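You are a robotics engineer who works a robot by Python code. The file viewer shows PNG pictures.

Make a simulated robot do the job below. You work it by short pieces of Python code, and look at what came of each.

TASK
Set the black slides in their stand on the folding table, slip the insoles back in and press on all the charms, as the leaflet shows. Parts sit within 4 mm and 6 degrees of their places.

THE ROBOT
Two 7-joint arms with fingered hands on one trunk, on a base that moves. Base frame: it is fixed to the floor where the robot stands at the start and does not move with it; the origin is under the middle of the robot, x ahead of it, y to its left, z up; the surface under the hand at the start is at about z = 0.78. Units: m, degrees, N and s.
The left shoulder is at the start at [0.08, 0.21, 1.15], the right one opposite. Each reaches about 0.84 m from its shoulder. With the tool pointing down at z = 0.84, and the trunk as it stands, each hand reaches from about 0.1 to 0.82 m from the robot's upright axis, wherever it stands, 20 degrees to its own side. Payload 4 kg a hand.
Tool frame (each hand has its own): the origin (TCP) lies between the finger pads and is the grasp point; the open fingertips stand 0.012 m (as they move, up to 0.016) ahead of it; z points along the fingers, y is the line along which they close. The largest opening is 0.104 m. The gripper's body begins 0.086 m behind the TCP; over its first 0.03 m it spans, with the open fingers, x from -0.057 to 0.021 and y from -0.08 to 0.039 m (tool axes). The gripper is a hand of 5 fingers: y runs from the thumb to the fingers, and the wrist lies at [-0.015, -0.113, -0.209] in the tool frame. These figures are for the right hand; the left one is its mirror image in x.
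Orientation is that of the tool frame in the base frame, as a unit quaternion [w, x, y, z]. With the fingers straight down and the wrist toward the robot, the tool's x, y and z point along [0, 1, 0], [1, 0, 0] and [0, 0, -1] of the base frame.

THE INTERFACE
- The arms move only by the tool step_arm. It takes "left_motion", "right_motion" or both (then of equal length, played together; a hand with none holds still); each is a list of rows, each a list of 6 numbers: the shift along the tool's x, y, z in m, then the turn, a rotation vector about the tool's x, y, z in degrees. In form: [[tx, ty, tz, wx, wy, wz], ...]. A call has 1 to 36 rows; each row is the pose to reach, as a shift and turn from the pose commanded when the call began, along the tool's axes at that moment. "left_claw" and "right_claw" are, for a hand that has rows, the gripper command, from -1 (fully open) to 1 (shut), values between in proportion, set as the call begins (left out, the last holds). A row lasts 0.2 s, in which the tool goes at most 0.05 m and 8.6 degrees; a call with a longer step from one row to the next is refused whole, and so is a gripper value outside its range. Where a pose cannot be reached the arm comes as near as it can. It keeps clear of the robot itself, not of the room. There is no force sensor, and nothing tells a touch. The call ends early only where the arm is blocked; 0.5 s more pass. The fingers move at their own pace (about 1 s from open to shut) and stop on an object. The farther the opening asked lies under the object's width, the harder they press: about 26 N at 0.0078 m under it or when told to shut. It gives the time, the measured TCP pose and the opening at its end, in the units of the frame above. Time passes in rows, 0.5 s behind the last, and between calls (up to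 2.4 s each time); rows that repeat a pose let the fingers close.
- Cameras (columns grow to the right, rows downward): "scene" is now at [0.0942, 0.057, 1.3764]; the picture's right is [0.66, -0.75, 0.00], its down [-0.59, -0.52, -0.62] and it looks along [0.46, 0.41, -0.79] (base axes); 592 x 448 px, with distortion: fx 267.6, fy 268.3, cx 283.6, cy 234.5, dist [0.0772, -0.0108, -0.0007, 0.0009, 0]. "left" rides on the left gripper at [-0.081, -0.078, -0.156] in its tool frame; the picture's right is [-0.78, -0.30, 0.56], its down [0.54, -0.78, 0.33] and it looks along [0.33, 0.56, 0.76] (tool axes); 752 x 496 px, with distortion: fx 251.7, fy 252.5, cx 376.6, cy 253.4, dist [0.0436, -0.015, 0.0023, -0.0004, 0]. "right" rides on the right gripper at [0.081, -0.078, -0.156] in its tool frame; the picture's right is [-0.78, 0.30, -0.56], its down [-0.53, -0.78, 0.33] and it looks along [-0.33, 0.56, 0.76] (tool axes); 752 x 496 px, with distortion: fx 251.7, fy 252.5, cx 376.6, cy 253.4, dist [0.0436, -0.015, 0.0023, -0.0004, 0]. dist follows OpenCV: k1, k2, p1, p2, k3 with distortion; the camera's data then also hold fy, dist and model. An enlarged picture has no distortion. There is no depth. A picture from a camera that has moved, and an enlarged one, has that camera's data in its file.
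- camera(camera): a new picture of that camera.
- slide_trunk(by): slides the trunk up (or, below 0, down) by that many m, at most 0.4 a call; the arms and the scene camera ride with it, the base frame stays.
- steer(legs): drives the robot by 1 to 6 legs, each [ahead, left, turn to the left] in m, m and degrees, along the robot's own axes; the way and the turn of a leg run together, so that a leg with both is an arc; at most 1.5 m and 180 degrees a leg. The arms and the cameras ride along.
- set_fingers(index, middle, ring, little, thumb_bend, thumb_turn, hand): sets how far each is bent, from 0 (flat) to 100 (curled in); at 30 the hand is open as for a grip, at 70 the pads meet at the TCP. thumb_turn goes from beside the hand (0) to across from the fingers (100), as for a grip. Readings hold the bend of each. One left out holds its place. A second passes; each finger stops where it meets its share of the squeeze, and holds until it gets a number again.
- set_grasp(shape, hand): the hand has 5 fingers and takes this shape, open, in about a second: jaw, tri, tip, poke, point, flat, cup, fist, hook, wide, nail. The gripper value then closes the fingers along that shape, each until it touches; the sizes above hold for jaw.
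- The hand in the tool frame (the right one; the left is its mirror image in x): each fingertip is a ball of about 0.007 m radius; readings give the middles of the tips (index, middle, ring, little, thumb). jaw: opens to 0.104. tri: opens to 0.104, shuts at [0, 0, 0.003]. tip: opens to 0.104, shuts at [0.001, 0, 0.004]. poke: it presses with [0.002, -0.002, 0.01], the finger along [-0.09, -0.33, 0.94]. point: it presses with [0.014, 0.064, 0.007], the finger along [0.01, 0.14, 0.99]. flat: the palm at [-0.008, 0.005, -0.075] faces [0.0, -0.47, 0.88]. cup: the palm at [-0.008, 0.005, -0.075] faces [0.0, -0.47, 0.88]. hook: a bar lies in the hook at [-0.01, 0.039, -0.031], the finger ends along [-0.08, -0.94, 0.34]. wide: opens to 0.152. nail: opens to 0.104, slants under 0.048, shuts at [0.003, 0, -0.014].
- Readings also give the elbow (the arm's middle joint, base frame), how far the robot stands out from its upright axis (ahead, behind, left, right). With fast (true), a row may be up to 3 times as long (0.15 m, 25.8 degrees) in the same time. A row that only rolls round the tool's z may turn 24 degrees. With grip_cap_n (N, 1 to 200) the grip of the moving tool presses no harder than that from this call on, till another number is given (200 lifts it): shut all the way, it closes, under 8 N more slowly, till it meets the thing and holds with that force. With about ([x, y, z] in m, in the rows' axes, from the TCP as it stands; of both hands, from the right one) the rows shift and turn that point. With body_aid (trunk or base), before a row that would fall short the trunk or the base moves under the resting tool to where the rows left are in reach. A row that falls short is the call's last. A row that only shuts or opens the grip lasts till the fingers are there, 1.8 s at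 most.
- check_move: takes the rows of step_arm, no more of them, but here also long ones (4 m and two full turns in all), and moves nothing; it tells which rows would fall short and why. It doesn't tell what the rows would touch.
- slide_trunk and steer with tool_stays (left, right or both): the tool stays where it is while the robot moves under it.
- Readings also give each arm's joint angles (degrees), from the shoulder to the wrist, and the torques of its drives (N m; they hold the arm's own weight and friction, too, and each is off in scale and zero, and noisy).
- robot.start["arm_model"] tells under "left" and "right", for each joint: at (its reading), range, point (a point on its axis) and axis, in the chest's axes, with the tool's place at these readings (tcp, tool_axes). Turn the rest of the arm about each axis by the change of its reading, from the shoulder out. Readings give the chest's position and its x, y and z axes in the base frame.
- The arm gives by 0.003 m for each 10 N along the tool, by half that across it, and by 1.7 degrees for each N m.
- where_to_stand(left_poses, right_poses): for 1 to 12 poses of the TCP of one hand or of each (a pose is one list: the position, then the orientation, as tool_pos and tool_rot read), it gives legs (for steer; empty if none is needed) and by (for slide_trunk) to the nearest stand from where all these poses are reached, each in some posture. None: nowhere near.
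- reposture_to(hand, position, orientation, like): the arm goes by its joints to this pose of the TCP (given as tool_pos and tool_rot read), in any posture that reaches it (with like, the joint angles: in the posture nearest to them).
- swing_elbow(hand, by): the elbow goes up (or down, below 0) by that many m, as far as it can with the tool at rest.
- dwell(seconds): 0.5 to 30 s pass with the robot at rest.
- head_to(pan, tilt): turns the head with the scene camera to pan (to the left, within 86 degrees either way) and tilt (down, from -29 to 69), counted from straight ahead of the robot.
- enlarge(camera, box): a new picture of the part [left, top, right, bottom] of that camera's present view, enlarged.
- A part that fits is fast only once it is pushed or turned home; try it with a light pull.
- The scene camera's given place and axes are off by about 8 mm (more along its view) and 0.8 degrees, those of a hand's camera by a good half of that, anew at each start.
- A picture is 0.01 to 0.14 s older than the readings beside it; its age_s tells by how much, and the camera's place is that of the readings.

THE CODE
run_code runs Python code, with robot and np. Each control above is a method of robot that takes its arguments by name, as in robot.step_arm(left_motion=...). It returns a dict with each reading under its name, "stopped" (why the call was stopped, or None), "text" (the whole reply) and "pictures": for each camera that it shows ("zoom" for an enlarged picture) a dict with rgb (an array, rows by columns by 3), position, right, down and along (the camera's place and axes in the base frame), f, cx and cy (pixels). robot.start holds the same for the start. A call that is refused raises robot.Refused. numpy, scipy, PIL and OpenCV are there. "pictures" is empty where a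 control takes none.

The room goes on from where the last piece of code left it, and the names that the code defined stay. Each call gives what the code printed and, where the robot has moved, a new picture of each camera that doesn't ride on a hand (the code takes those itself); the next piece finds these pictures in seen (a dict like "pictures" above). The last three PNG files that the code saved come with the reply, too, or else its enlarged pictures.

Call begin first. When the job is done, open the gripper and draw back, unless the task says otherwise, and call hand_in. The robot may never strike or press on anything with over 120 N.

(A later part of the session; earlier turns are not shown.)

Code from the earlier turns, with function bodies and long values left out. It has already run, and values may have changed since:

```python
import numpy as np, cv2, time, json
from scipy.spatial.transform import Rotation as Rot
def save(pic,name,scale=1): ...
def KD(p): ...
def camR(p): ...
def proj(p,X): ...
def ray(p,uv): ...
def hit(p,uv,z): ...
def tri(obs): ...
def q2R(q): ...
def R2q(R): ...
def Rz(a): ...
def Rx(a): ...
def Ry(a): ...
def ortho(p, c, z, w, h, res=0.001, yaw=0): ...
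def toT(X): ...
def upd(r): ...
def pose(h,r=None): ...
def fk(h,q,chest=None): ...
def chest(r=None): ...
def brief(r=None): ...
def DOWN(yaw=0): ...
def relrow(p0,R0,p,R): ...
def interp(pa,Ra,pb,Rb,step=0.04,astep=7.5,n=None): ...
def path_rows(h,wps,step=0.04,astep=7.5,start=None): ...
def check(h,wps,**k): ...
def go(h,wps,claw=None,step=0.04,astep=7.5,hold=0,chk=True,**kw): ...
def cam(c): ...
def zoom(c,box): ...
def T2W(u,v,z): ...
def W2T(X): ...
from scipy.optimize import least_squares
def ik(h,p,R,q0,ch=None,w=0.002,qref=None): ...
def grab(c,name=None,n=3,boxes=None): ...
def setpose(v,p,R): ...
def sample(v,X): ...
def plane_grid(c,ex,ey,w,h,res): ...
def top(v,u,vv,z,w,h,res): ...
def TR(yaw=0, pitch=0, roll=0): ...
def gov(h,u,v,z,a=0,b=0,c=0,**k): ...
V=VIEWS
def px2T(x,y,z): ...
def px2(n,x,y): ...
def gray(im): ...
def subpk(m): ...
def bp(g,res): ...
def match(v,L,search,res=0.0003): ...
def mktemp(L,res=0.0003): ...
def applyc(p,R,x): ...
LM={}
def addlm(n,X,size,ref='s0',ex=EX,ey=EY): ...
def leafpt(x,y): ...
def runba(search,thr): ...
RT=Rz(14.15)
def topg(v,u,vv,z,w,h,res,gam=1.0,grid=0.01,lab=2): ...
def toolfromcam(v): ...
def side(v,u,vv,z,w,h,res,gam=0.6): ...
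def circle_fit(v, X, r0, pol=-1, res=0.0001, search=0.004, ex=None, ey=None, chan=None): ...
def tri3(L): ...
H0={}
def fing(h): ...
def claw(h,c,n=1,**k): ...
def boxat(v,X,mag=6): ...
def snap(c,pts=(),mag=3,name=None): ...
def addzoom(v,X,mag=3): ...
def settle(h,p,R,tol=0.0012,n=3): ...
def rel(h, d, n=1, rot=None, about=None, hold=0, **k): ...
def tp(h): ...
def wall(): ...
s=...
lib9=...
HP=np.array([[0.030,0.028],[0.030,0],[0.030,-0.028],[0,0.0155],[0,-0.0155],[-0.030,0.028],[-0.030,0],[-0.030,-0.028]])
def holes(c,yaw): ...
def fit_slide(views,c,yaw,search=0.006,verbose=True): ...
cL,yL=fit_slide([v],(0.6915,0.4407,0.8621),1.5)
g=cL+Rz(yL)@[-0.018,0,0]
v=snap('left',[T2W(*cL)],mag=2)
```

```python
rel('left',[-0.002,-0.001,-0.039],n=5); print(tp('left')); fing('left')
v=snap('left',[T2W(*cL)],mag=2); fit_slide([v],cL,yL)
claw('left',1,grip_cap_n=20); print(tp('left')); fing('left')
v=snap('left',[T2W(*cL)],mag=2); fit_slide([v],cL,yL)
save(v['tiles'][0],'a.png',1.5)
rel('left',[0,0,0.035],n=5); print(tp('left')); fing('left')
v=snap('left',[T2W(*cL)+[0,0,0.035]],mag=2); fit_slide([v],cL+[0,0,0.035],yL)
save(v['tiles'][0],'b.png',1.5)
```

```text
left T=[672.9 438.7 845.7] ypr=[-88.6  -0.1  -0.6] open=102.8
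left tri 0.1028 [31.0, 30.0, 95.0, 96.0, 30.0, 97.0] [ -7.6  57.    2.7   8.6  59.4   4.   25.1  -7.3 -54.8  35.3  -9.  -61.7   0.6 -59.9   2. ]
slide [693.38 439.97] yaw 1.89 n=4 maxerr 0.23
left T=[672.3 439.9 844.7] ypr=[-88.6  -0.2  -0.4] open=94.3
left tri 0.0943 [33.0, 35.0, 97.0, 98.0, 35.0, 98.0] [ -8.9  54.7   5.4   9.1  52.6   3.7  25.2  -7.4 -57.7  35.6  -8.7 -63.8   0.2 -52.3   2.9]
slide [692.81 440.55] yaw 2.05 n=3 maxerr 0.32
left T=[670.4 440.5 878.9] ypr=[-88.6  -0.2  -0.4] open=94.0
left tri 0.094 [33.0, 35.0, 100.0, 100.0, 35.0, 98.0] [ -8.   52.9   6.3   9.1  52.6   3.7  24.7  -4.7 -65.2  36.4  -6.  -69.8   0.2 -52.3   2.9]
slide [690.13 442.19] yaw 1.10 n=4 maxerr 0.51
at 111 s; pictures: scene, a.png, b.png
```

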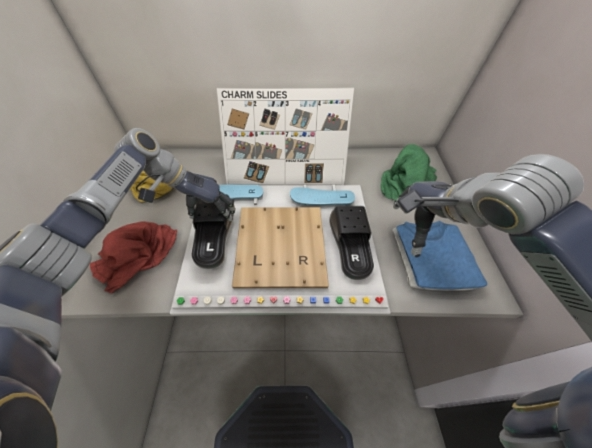

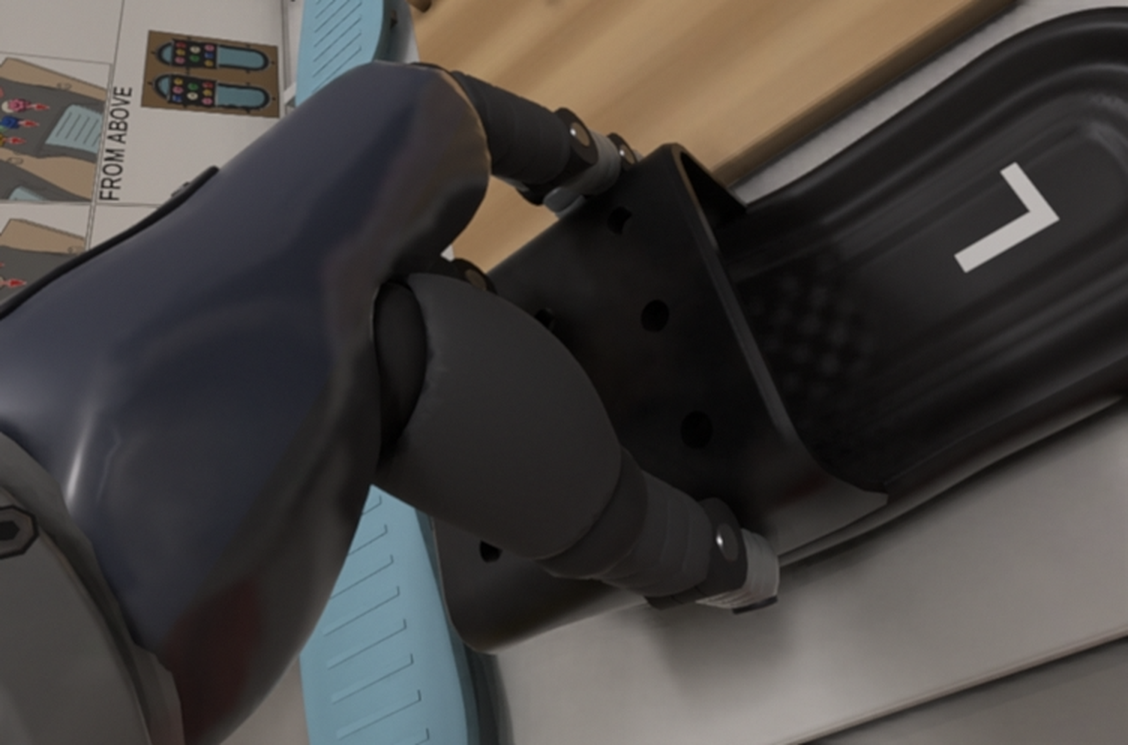

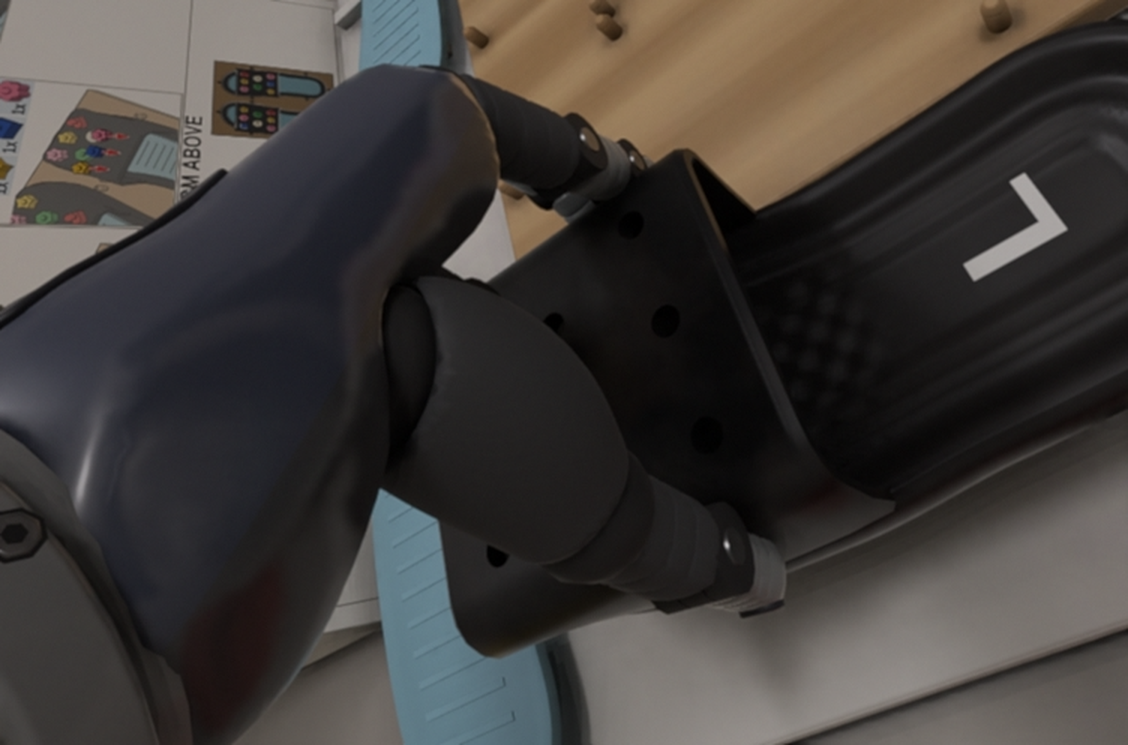

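```python
lib10 = r'''
STATIC=set(k for k in LM if k[0]=='f')|{'stL','stR','inL','inR','slR','hoR'}
def covered(v,X,f=600):
    for t in v['tiles']:
        uv=proj(t,X); H,W=t['rgb'].shape[:2]
        if t['f']>f and 25<uv[0]<W-25 and 25<uv[1]<H-25: return True
    return False
def pnp(v,obs,sp=0.0008,sr=0.0015,sig=0.0001):
    p0,R0=np.array(v['position']),camR(v); X=np.array([o[0] for o in obs]); d=np.array([o[1] for o in obs])
    def f(x,rob=True):
        p,R=applyc(p0,R0,x); c=(X-p)@R; r=np.cross(c,d)/sig
        return np.r_[r.ravel(),x[:3]/sp,x[3:]/sr]
    s=least_squares(f,np.zeros(6),x_scale=1e-3); s=least_squares(f,s.x,x_scale=1e-3,loss='soft_l1',f_scale=2)
    p,R=applyc(p0,R0,s.x); setpose(v,p,R)
    e=np.linalg.norm(s.fun[:-6].reshape(-1,3),axis=1)*sig
    return W2T(p-p0)*1000,np.degrees(s.x[3:]),e*1000
def locate(v,keys=None,verbose=True,maxzoom=5,extra=()):
    H,W=v['rgb'].shape[:2]; obs=[]; used=[]; nz=0
    for k in sorted(keys or STATIC,key=lambda k:k[0]=='f'):
        L=LM[k]; uv=proj(v,L['X'])
        if not(12<uv[0]<W-12 and 12<uv[1]<H-12): continue
        if not covered(v,L['X']):
            m=match(v,L,0.005)
            if m is None or m[1]<0.4 or nz>=maxzoom: continue
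            addzoom(v,L['X'],3); nz+=1
        m=match(v,L,0.005)
        if m is not None and m[1]>0.7: obs.append((L['X'],m[0])); used.append(k)
    obs+=list(extra)
    if len(obs)<2: print('locate: too few',used); return v
    dp,dr,e=pnp(v,obs)
    if verbose: print('locate',v['cam'],len(obs),[k for k in used if k[0]!='f'],'dp',dp.round(2),'dr',dr.round(2),'emax %.2f'%e.max())
    return v
def fit_body(views,feats,p0,R0,iters=2,search=0.005,verbose=True,sr=0.05):
    # feats: ('hole',xyz) or ('patch',xyz,L,ex,ey) in the body's frame; p0,R0 in the base frame
    p,R=np.array(p0),np.array(R0)
    for it in range(iters):
        O=[];D=[];P=[];tags=[]
        for v in views:
            for i,f in enumerate(feats):
                X=p+R@f[1]
                if f[0]=='hole':
                    Y,r,sc,inl=circle_fit(v,X,0.00366,search=search,res=0.00015,ex=-R[:,1],ey=-R[:,0])
                    if not(sc>0.6 and inl>0.6 and abs(r-0.00366)<0.0004): continue
                else:
                    L=dict(f[2]); L['X']=X; L['ex']=R@f[3]; L['ey']=R@f[4]; m=match(v,L,search)
                    if m is None or m[1]<0.65: continue
                    Y=m[2]
                d=Y-v['position']; O.append(v['position']); D.append(d/np.linalg.norm(d)); P.append(f[1]); tags.append(v['cam'][0]+str(i))
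        O,D,P=map(np.array,(O,D,P))
        if len(O)<2: print('fit_body: too few'); return None
        def g(x):
            pp,RR=applyc(p0,R0,x); return np.r_[np.cross(P@RR.T+pp-O,D).ravel()/0.0001,x[:3]/0.01,x[3:]/sr]
        s=least_squares(g,np.zeros(6),x_scale=1e-3); s=least_squares(g,s.x,x_scale=1e-3,loss='soft_l1',f_scale=2); p,R=applyc(p0,R0,s.x); search=0.002
    e=np.linalg.norm(s.fun[:-6].reshape(-1,3),axis=1)*0.1
    if verbose: print('body T=',(W2T(p)*1000).round(2),'ypr',Rot.from_matrix(RT.T@R).as_euler('ZYX',degrees=True).round(2),tags,'emax %.2f'%e.max())
    return p,R
SF={}
for s_,c_,y_ in (('L',H0['L'].mean(0),-0.03),('R',H0['R'].mean(0),0.95)):
    p_=T2W(*c_); R_=RT@Rz(y_); L_=LM['sl'+s_]
    SF[s_]=[('hole',np.r_[d,0]) for d in HP]+[('patch',R_.T@(L_['X']-p_),L_,R_.T@L_['ex'],R_.T@L_['ey'])]
'''
open('lib10.py','w').write(lib10); exec(lib10)
for L in LM.values(): mktemp(L)
exec(lib10)
p,R=pose('left')
tgt=T2W(0.669-0.020,0.3104,0.8847)
go('left',[(p+[0,0,0.01],R),(tgt+[0,0,0.005],TR(-90),0.02),(tgt,TR(-90))],hold=1); print(tp('left'),wall())
c=T2W(0.669,0.3104,0.8847+0.0174)
s=locate(snap('scene',[c,c+T2W(-0.1,0,-0.05)],mag=5)); v=locate(snap('left',[c,c+T2W(-0.1,0,-0.05)],mag=3))
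B=fit_body([s,v],SF['L'],c,RT)
save(s['tiles'][1],'a.png',1.5); save(v,'b.png',1.5)
```

```text
left T=[649.6 309.1 885.8] ypr=[-89.6   0.1  -0. ] open=94.7 (0.196, 0.061)
locate scene 22 ['stR', 'inL', 'hoR', 'slR'] dp [-0.25  0.03  0.21] dr [0.01 0.02 0.01] emax 0.36
locate left 6 ['stR', 'hoR', 'slR', 'inR'] dp [-0.36  0.69  0.11] dr [ 0.04 -0.06 -0.02] emax 0.16
body T= [669.87 310.7  901.8 ] ypr [ 0.78 -1.38 -0.33] ['s3', 's5', 's6', 's7', 's8', 'l0', 'l5', 'l6', 'l7', 'l8'] emax 0.29
at 113 s; pictures: scene, a.png, b.png
```

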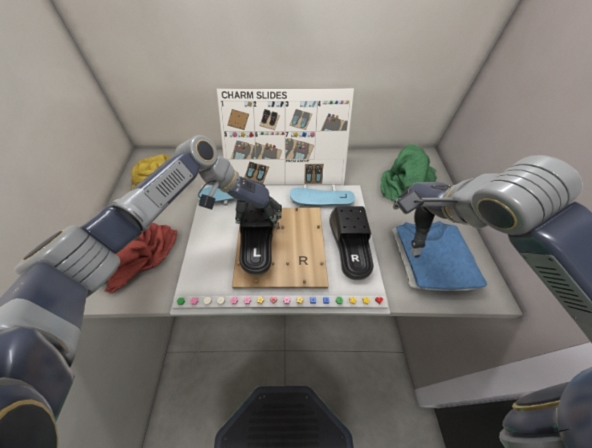

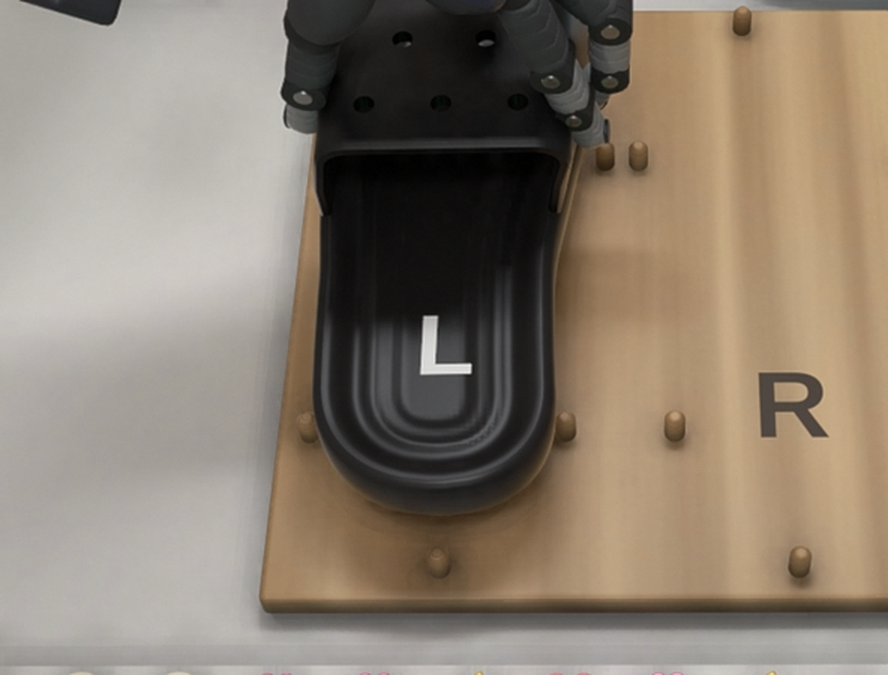

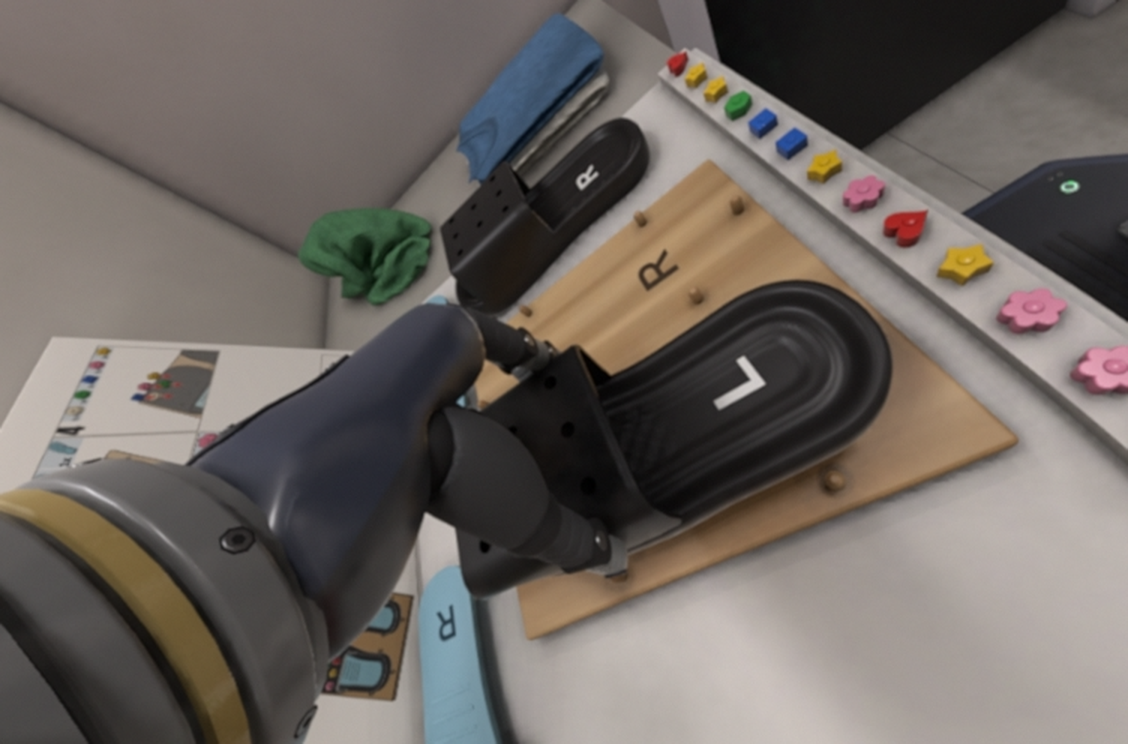

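```python
def correct(h,B,pt,Rt,n=3,**k):
    d=W2T(pt-B[0]); rv=W2T(Rot.from_matrix(Rt@B[1].T).as_rotvec(degrees=True))
    print('move',(d*1000).round(2),'rot',rv.round(2))
    return rel(h,d,n=n,rot=rv,about=B[0],**k)
def meas_slide(h,S,c,R=None):
    global s,v
    s=locate(snap('scene',[c,c+T2W(-0.1,0,-0.05)],mag=5),verbose=False); v=locate(snap(h,[c,c+T2W(-0.1,0,-0.05)],mag=3),verbose=False)
    return fit_body([s,v],SF[S],c,RT if R is None else R)
c=T2W(0.669,0.3104,0.890)
correct('left',B,c,RT); print(tp('left'))
B=meas_slide('left','L',c)
save(s['tiles'][1],'a.png',1.5); save(v['tiles'][1],'b.png',1.5)
```

```text
move [ -0.87  -0.3  -11.8 ] rot [ 0.32  1.38 -0.77]
left T=[648.6 309.6 874.4] ypr=[-90.7   0.2  -1. ] open=93.6
body T= [667.42 311.51 890.88] ypr [-0.54 -1.61  0.24] ['s3', 's5', 's6', 's7', 's8', 'l0', 'l6', 'l7', 'l8'] emax 0.28
at 114 s; pictures: scene, a.png, b.png
```

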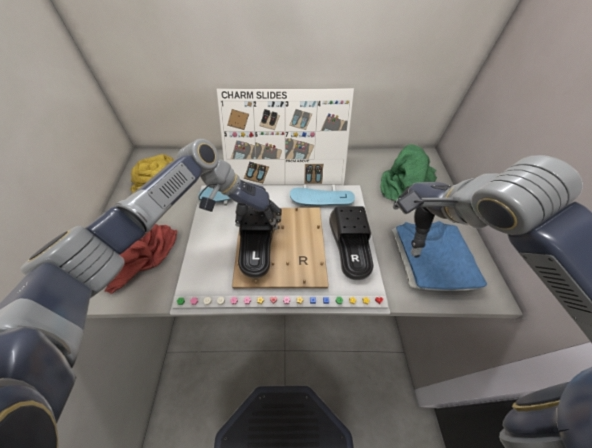

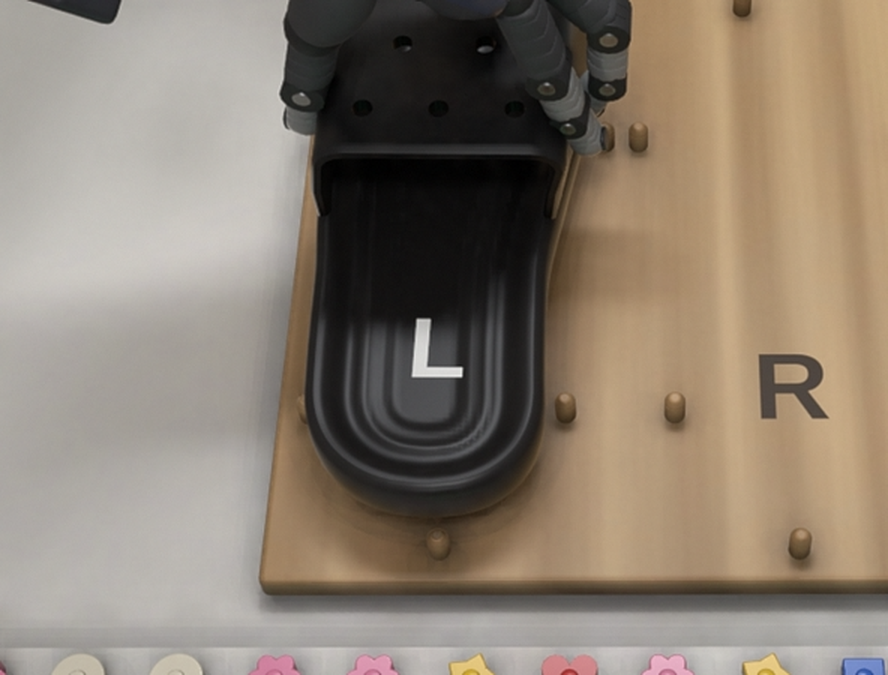

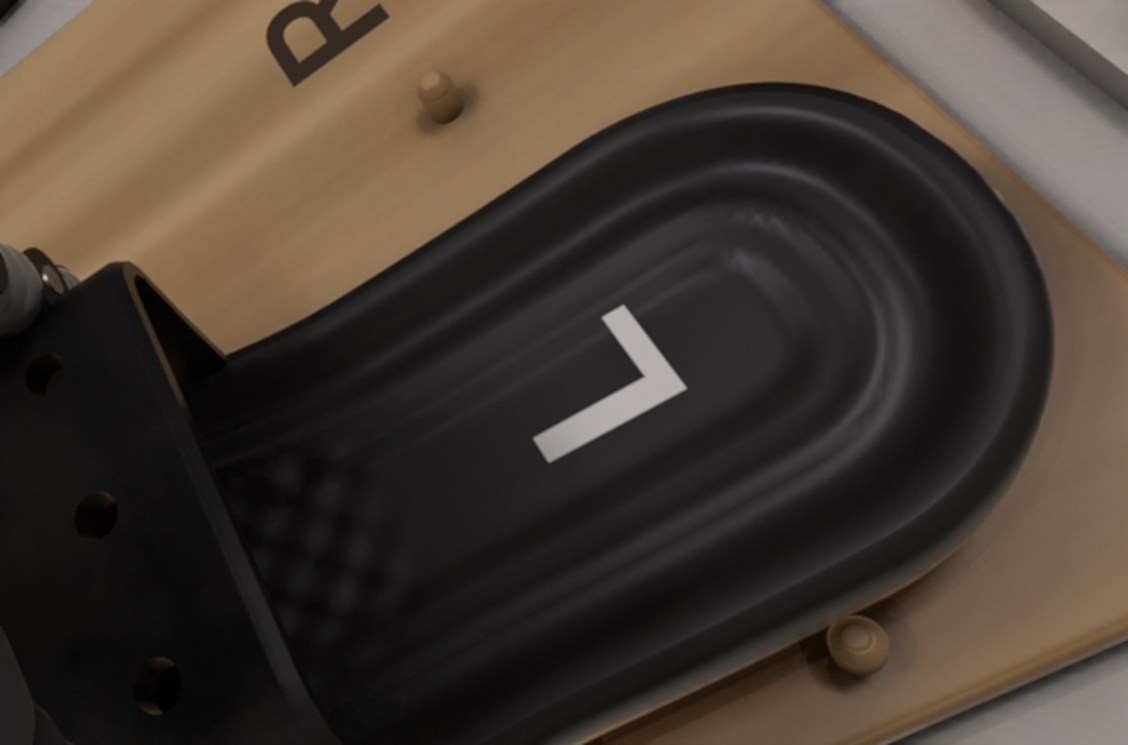

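```python
rel('left',[0,-0.0011,0],n=2,rot=[0,0,0.45],about=B[0]); print(tp('left'))
rel('left',[0.0003,0,-0.007],n=3); print(tp('left'))
B=meas_slide('left','L',c-[0,0,0.007])
```

```text
left T=[649.1 308.5 875.6] ypr=[-90.1   0.3  -1.4] open=93.5
left T=[650.6 307.5 869.5] ypr=[-90.1   0.2  -1.4] open=93.5
body T= [667.98 310.4  884.88] ypr [ 0.11 -1.31  0.36] ['s5', 's6', 's7', 's8', 'l0', 'l6', 'l7', 'l8'] emax 0.42
at 115 s; pictures: scene, 403_zoom.png, 404_zoom.png, 405_zoom.png
```

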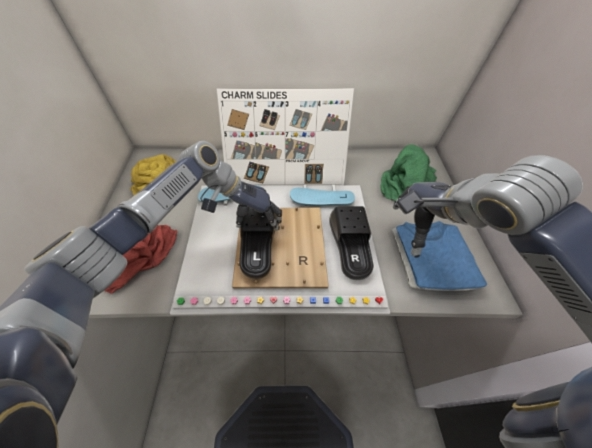

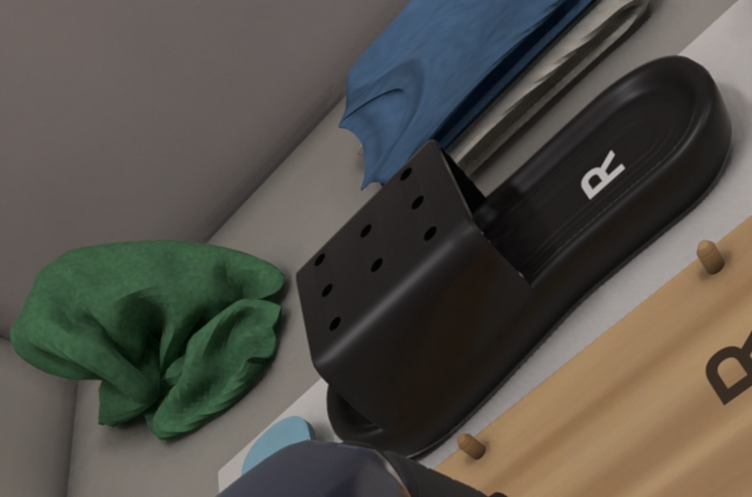

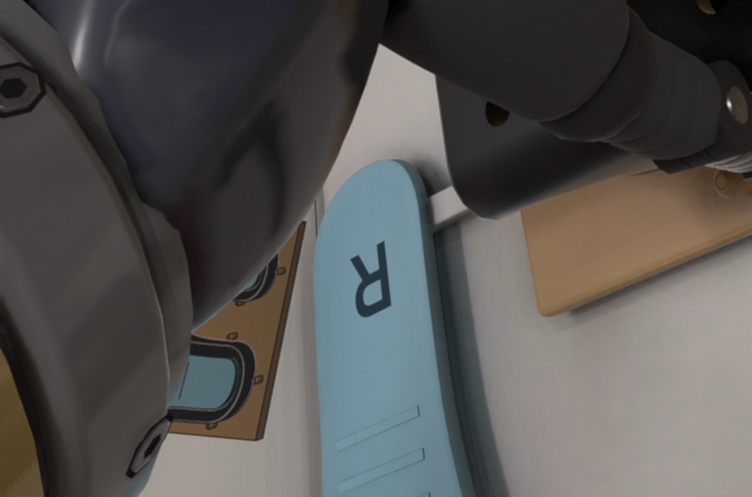

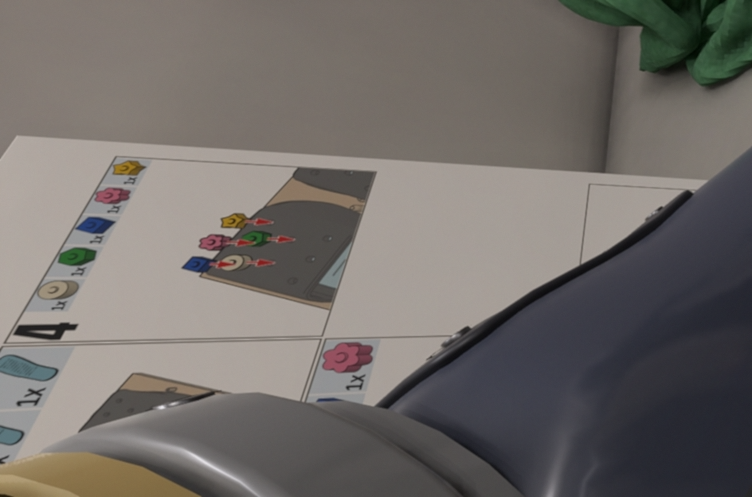

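```python
rel('left',[0.0003,0,-0.0115],n=5,hold=1); print(tp('left'))
c=T2W(0.669,0.3104,0.8745)
B=meas_slide('left','L',c)
save(s['tiles'][1],'a.png',1.5)
```

```text
left T=[649.3 307.3 861. ] ypr=[-90.    0.3  -1.3] open=94.0
body T= [669.42 309.69 875.97] ypr [0.25 0.01 0.28] ['s5', 's6', 's7', 's8', 'l0', 'l6', 'l8'] emax 0.26
at 116 s; pictures: scene, a.png
```

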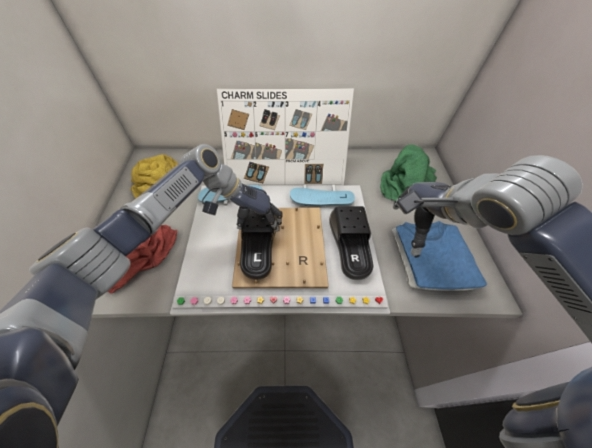

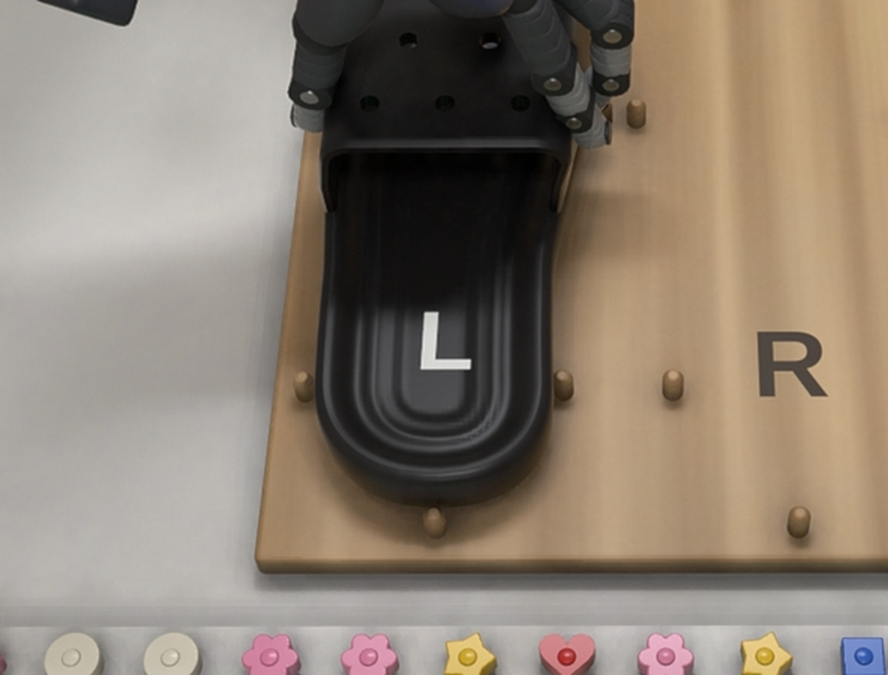

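```python
rel('left',[0,0,-0.002],n=2); print(tp('left'))
B=meas_slide('left','L',c)
rel('left',[0,0,0.003],n=2)
claw('left',-1,n=2); print(tp('left')); fing('left')
rel('left',[0,0,0.06],n=6); print(tp('left'))
B=meas_slide('left','L',c)
gov('left',0.52,0.50,1.0,-30,0,0); print(wall())
save(s['tiles'][1],'a.png',1.5)
```

```text
left T=[649.7 307.2 860.7] ypr=[-90.    0.3  -1.4] open=94.0
body T= [669.4  309.62 876.02] ypr [ 0.31 -0.02  0.41] ['s3', 's5', 's6', 's7', 's8', 'l0', 'l6', 'l8'] emax 0.24
left T=[650.2 308.1 858.3] ypr=[-90.1   0.   -1.5] open=99.1
left tri 0.0991 [34.0, 32.0, 100.0, 100.0, 31.0, 97.0] [ -8.   55.    4.    8.7  56.8   3.7  24.7  -4.7 -65.2  36.4  -6.  -69.8   0.2 -56.8   1.4]
left T=[649.2 309.1 918.5] ypr=[-90.    0.1  -1.4] open=96.4
body T= [669.61 309.6  875.62] ypr [ 0.11  0.2  -0.01] ['s0', 's1', 's2', 's3', 's4', 's5', 's6', 's7', 's8', 'l3', 'l4', 'l6', 'l7', 'l8'] emax 0.25
!! left stopped None err mm [-3.1 -0.8  0.3]
(0.065, 0.061)
at 126 s; pictures: scene, a.png
```

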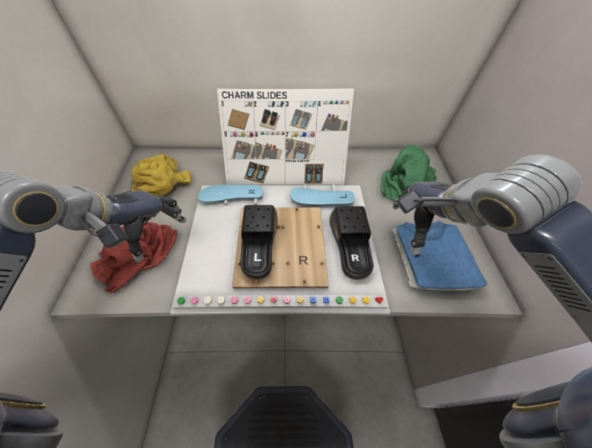

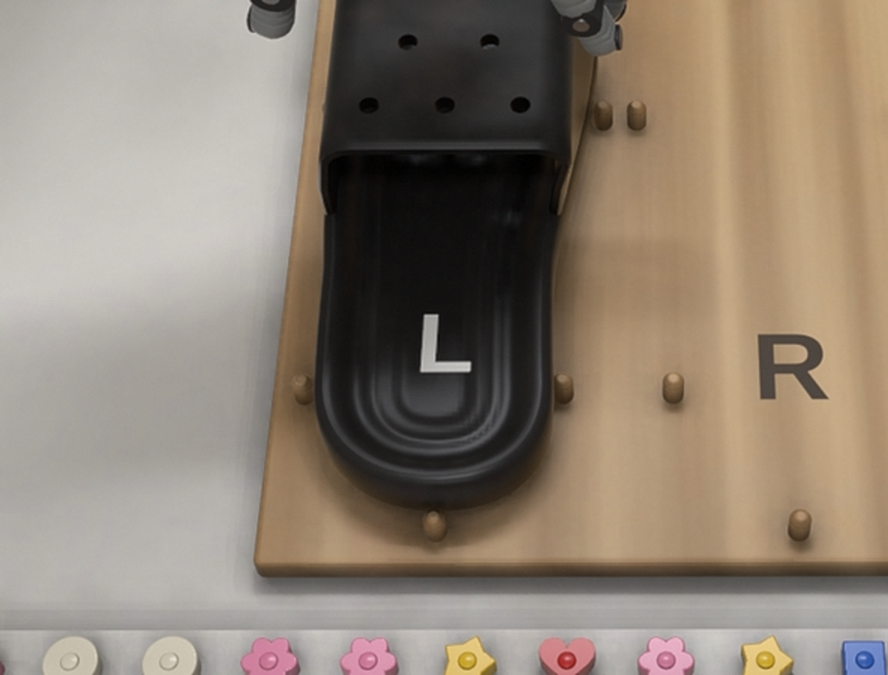

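```python
STATIC-={'stL','slR','hoR'}
BL=B
upd(robot.set_grasp(shape='tri',hand='right'))
cR=H0['R'].mean(0); yR=0.95
g=cR+Rz(yR)@[-0.026,0.001,0]
go('right',[(T2W(g[0],g[1],0.96),TR(90+yR))],claw=-1,hold=1); print(tp('right'),wall())
B=meas_slide('right','R',T2W(*cR),RT@Rz(yR))
go('right',[(T2W(g[0],g[1],0.885),TR(90+yR),0.012)],hold=1)
print(settle('right',T2W(g[0],g[1],0.885),TR(90+yR)),tp('right'),wall()); fing('right'); fing('left')
B=meas_slide('right','R',T2W(*cR),RT@Rz(yR))
save(v,'a.png',1.5)
```

```text
right T=[648.7  37.3 958.7] ypr=[90.9  0.1 -0.1] open=102.1 (0.065, 0.135)
body T= [674.64  35.94 862.63] ypr [ 0.87  0.06 -0.11] ['s0', 's1', 's3', 's4', 's5', 's6', 's7', 's8', 'r0', 'r1', 'r3', 'r4', 'r5', 'r6', 'r7', 'r8'] emax 0.38
[-0.1111 -0.3965  0.4   ] right T=[648.9  36.2 885.4] ypr=[90.9  0.   0.1] open=102.1 (0.066, 0.15)
right tri 0.1021 [31.0, 30.0, 95.0, 96.0, 30.0, 97.0] [  8.7  58.2   3.4  -9.5  59.9   4.4 -24.3  -6.8 -54.8 -36.1  -8.3 -62.1  -0.1 -60.5   1.3]
left tri 0.0964 [31.0, 30.0, 95.0, 96.0, 35.0, 97.0] [ -8.6  57.6   2.9   8.9  59.5   4.1  24.5  -6.8 -56.3  36.2  -7.5 -61.7  -1.1 -58.8   0.9]
body T= [675.08  36.   862.41] ypr [ 0.96  0.01 -0.01] ['s3', 's4', 's5', 's6', 's7', 's8', 'r3', 'r4', 'r5', 'r6', 'r7', 'r8'] emax 0.17
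at 138 s; pictures: scene, a.png
```

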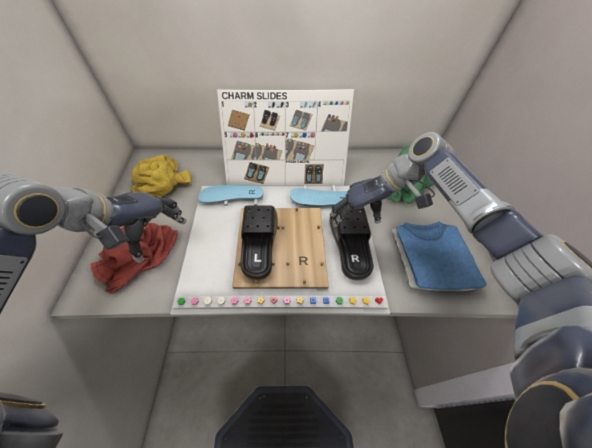

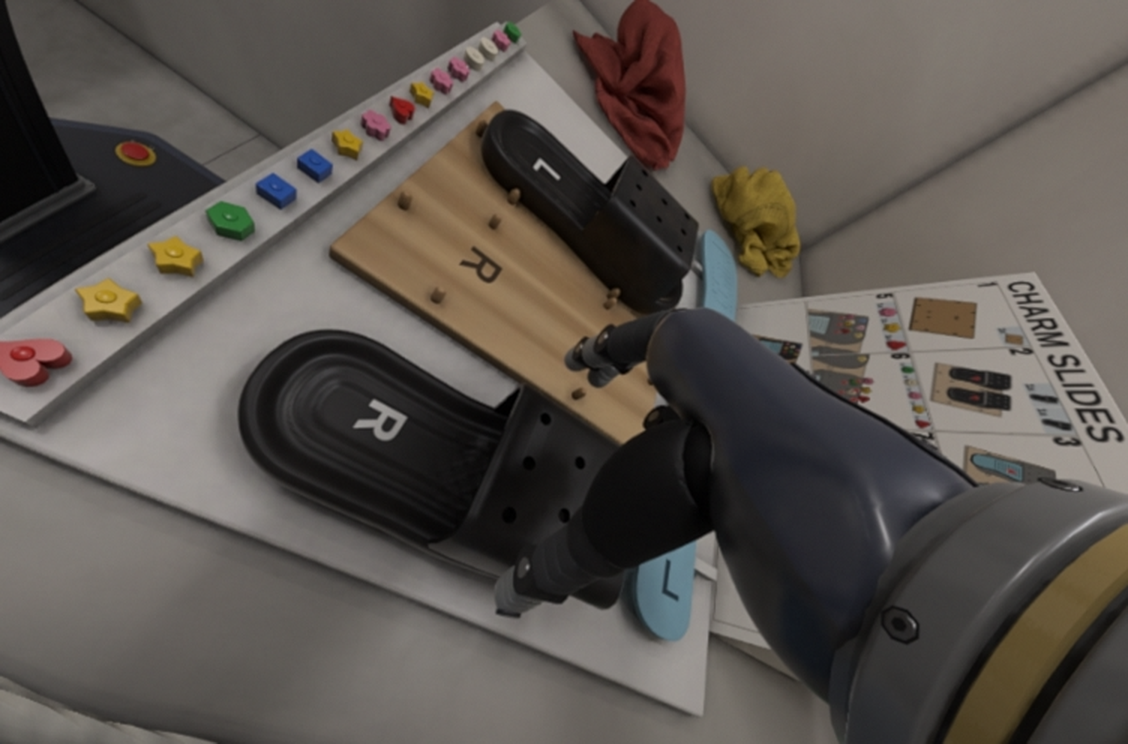

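```python
rel('right',[0,0,-0.040],n=5); print(tp('right')); fing('right')
claw('right',1,grip_cap_n=26); print(tp('right')); fing('right')
rel('right',[0,0,0.045],n=6); print(tp('right')); fing('right')
B=meas_slide('right','R',T2W(*cR)+[0,0,0.045],RT@Rz(yR))
save(v,'a.png',1.5)
```

```text
right T=[649.7  36.  843.6] ypr=[91.   0.1 -0. ] open=102.1
right tri 0.1021 [31.0, 30.0, 95.0, 96.0, 30.0, 97.0] [  8.7  58.2   3.4  -9.5  59.9   4.4 -24.3  -6.8 -54.8 -36.1  -8.3 -62.1  -0.1 -60.5   1.3]
right T=[649.4  35.6 843.6] ypr=[91.   0.1 -0. ] open=89.7
right tri 0.0897 [36.0, 35.0, 95.0, 97.0, 36.0, 98.0] [  9.4  50.7   3.8  -9.5  52.9   3.6 -24.8  -7.  -55.7 -35.9  -8.2 -63.    0.4 -54.3   3.6]
right T=[649.1  35.2 890. ] ypr=[91.   0.1 -0. ] open=89.0
right tri 0.089 [37.0, 36.0, 100.0, 100.0, 36.0, 98.0] [  8.6  49.9   3.8  -9.3  52.3   4.2 -24.8  -3.5 -64.9 -36.6  -5.3 -70.5  -0.8 -53.    2.9]
body T= [675.27  35.91 907.52] ypr [1.08 0.46 0.21] ['s4', 's5', 's6', 's7', 's8', 'r5', 'r6', 'r7', 'r8'] emax 0.19
at 146 s; pictures: scene, a.png
```

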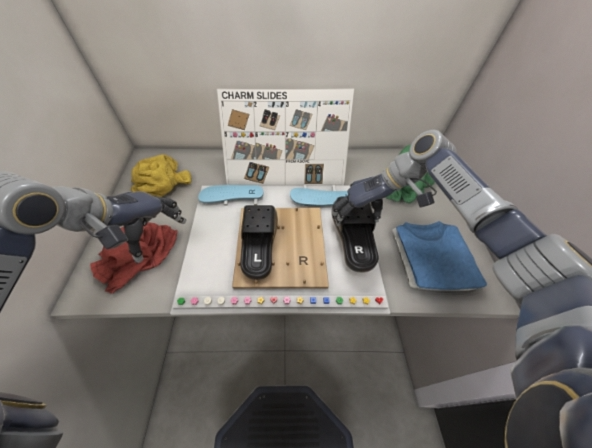

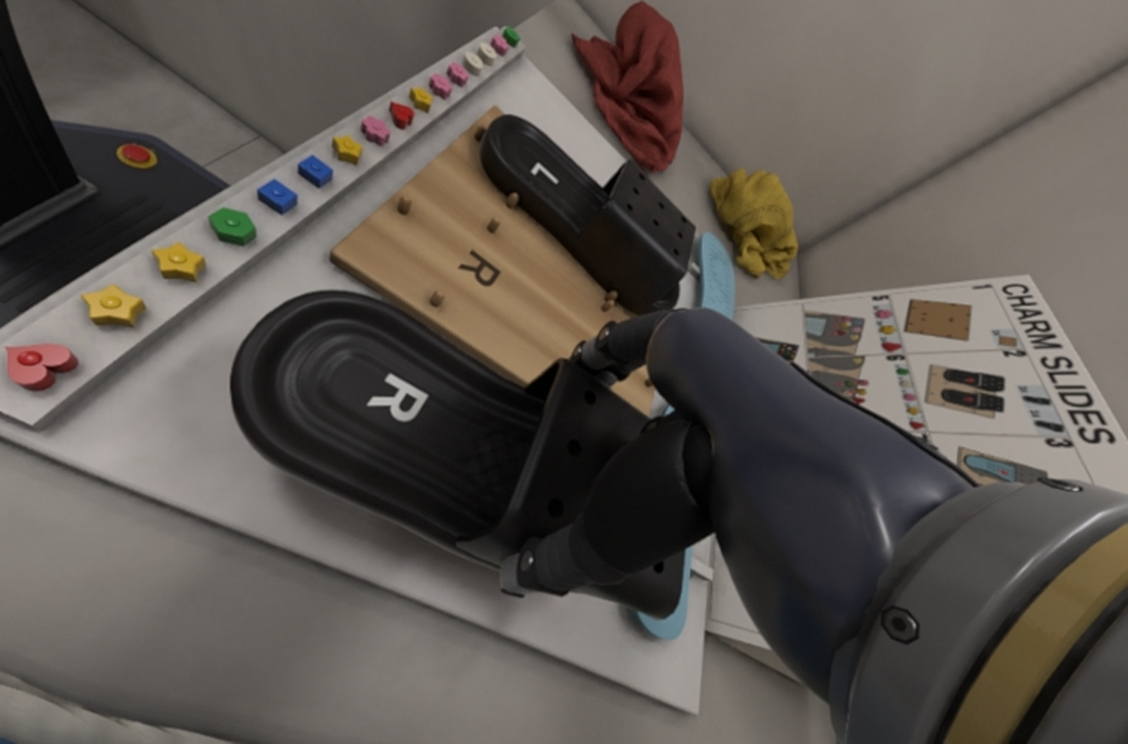

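```python
c=T2W(0.6692,0.1806,0.905)
correct('right',B,c,RT,n=9,hold=1); print(tp('right'))
B=meas_slide('right','R',c)
c=T2W(0.6692,0.1806,0.891)
correct('right',B,c,RT,n=4,hold=1); print(tp('right'))
B=meas_slide('right','R',c)
save(s['tiles'][1],'a.png',1.5)
```

```text
move [ -6.07 144.69  -2.52] rot [-0.21 -0.46 -1.08]
right T=[641.  179.9 885.4] ypr=[89.9 -0.  -0.2] open=88.9
locate: too few ['f17']
body T= [667.89 179.78 902.25] ypr [ 0.45  1.01 -0.18] ['s4', 's5', 's6', 's7', 's8', 'r5', 'r6', 'r7', 'r8'] emax 1.23
move [  1.31   0.82 -11.25] rot [ 0.19 -1.01 -0.45]
right T=[645.  180.8 874.3] ypr=[89.4 -0.2 -1.4] open=88.9
body T= [671.45 179.84 890.46] ypr [-0.71 -0.41 -0.15] ['s4', 's5', 's6', 's7', 's8', 'r5', 'r6', 'r7', 'r8'] emax 0.38
at 155 s; pictures: scene, a.png
```

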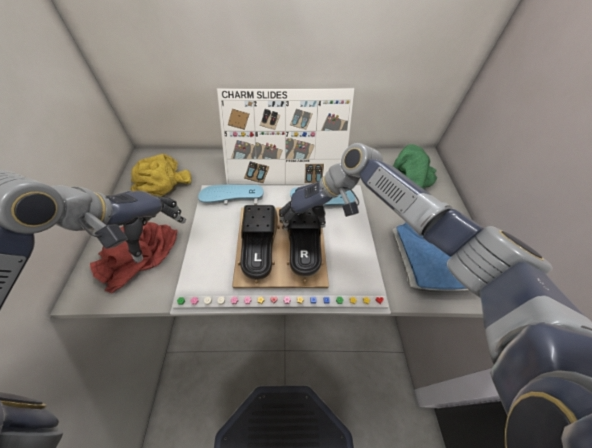

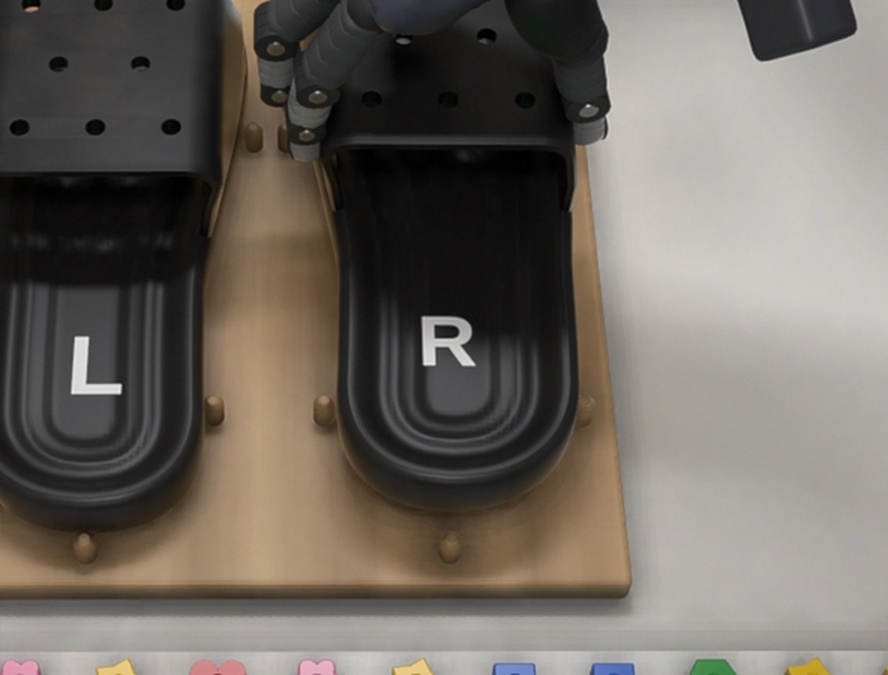

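```python
def movelm(S,B,name):
    f=SF[S][8]; L=dict(f[2]); L['X']=B[0]+B[1]@f[1]; L['ex']=B[1]@f[3]; L['ey']=B[1]@f[4]; LM[name]=L
BL=fit_body([s,v],SF['L'],BL[0],RT)
movelm('L',BL,'slL2'); STATIC|={'slL2'}; STATIC-={'stR'}
correct('right',B,c,RT,n=3,hold=1); print(tp('right'))
B=meas_slide('right','R',c)
```

```text
body T= [669.56 309.69 875.85] ypr [ 0.11  0.19 -0.05] ['s1', 's2', 's3', 's4', 's5', 's6', 's7', 's8', 'r6', 'r7', 'r8'] emax 0.24
move [-2.25  0.76  0.54] rot [0.16 0.4  0.71]
right T=[643.3 181.9 875.6] ypr=[90.2 -0.  -0.9] open=89.3
body T= [670.1  181.14 891.13] ypr [0.16 0.85 0.01] ['s4', 's5', 's6', 's7', 's8', 'r5', 'r6', 'r7', 'r8'] emax 0.21
at 160 s; pictures: scene, 523_zoom.png, 524_zoom.png, 525_zoom.png
```

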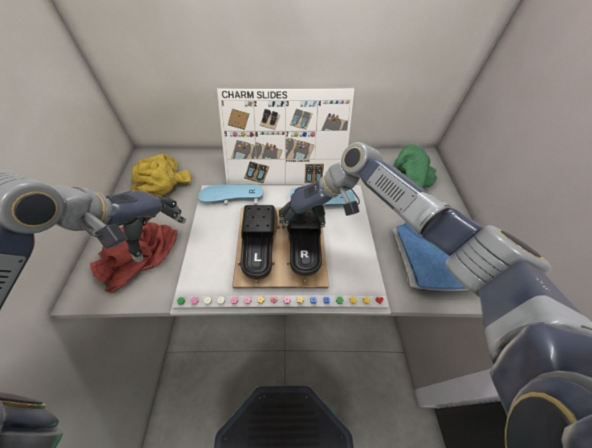

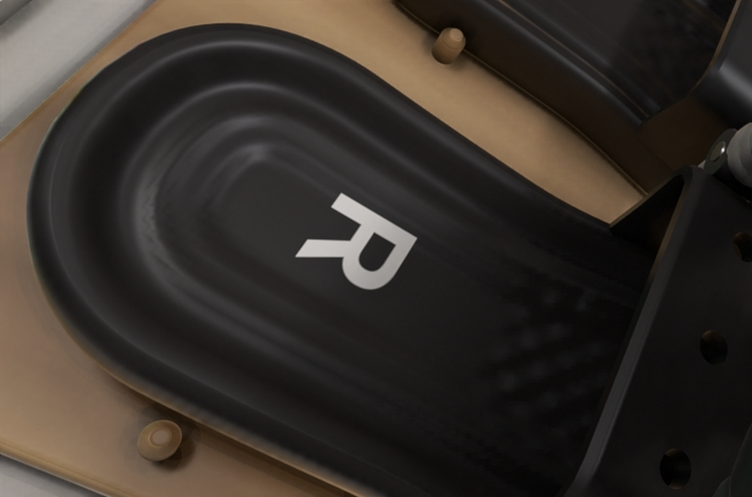

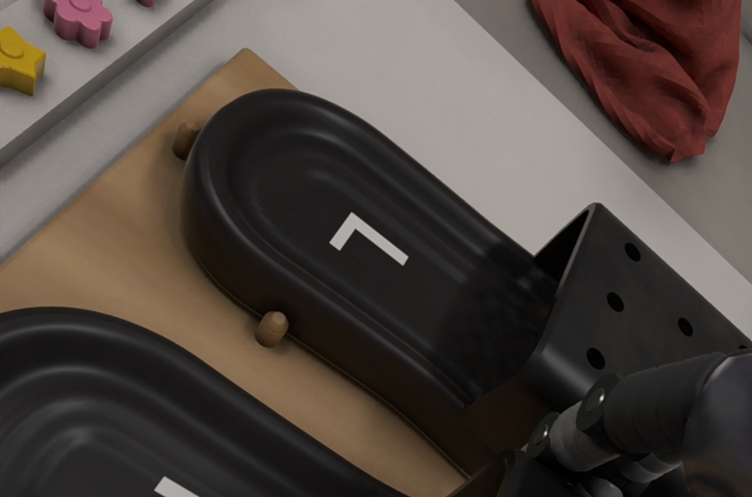

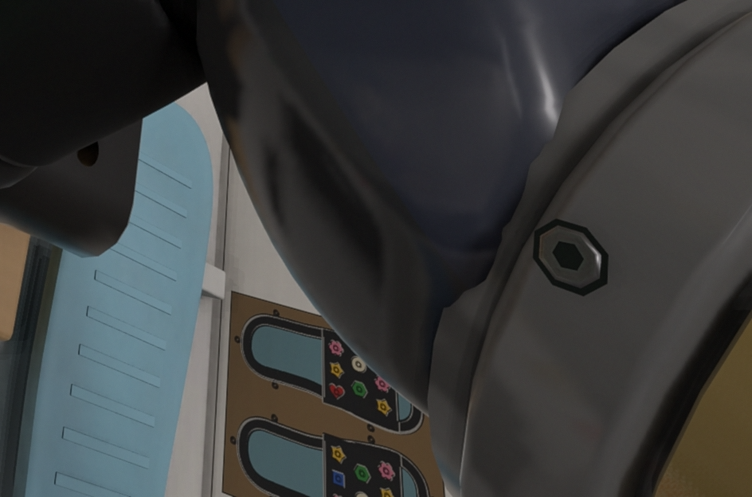

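```python
rel('right',[-0.0003,-0.0003,-0.008],n=4); print(tp('right'))
rel('right',[0,0,-0.009],n=4,hold=1); print(tp('right'))
c=T2W(0.6692,0.1806,0.876)
B=meas_slide('right','R',c)
save(s['tiles'][1],'a.png',1.5)
```

```text
right T=[644.2 181.4 867.7] ypr=[90.2 -0.  -0.9] open=89.3
right T=[643.2 181.3 859.2] ypr=[90.2 -0.  -0.9] open=89.0
body T= [669.84 181.15 876.29] ypr [ 0.34 -0.05 -0.01] ['s4', 's5', 's6', 's7', 's8', 'r5', 'r6', 'r7', 'r8'] emax 0.36
at 166 s; pictures: scene, a.png
```

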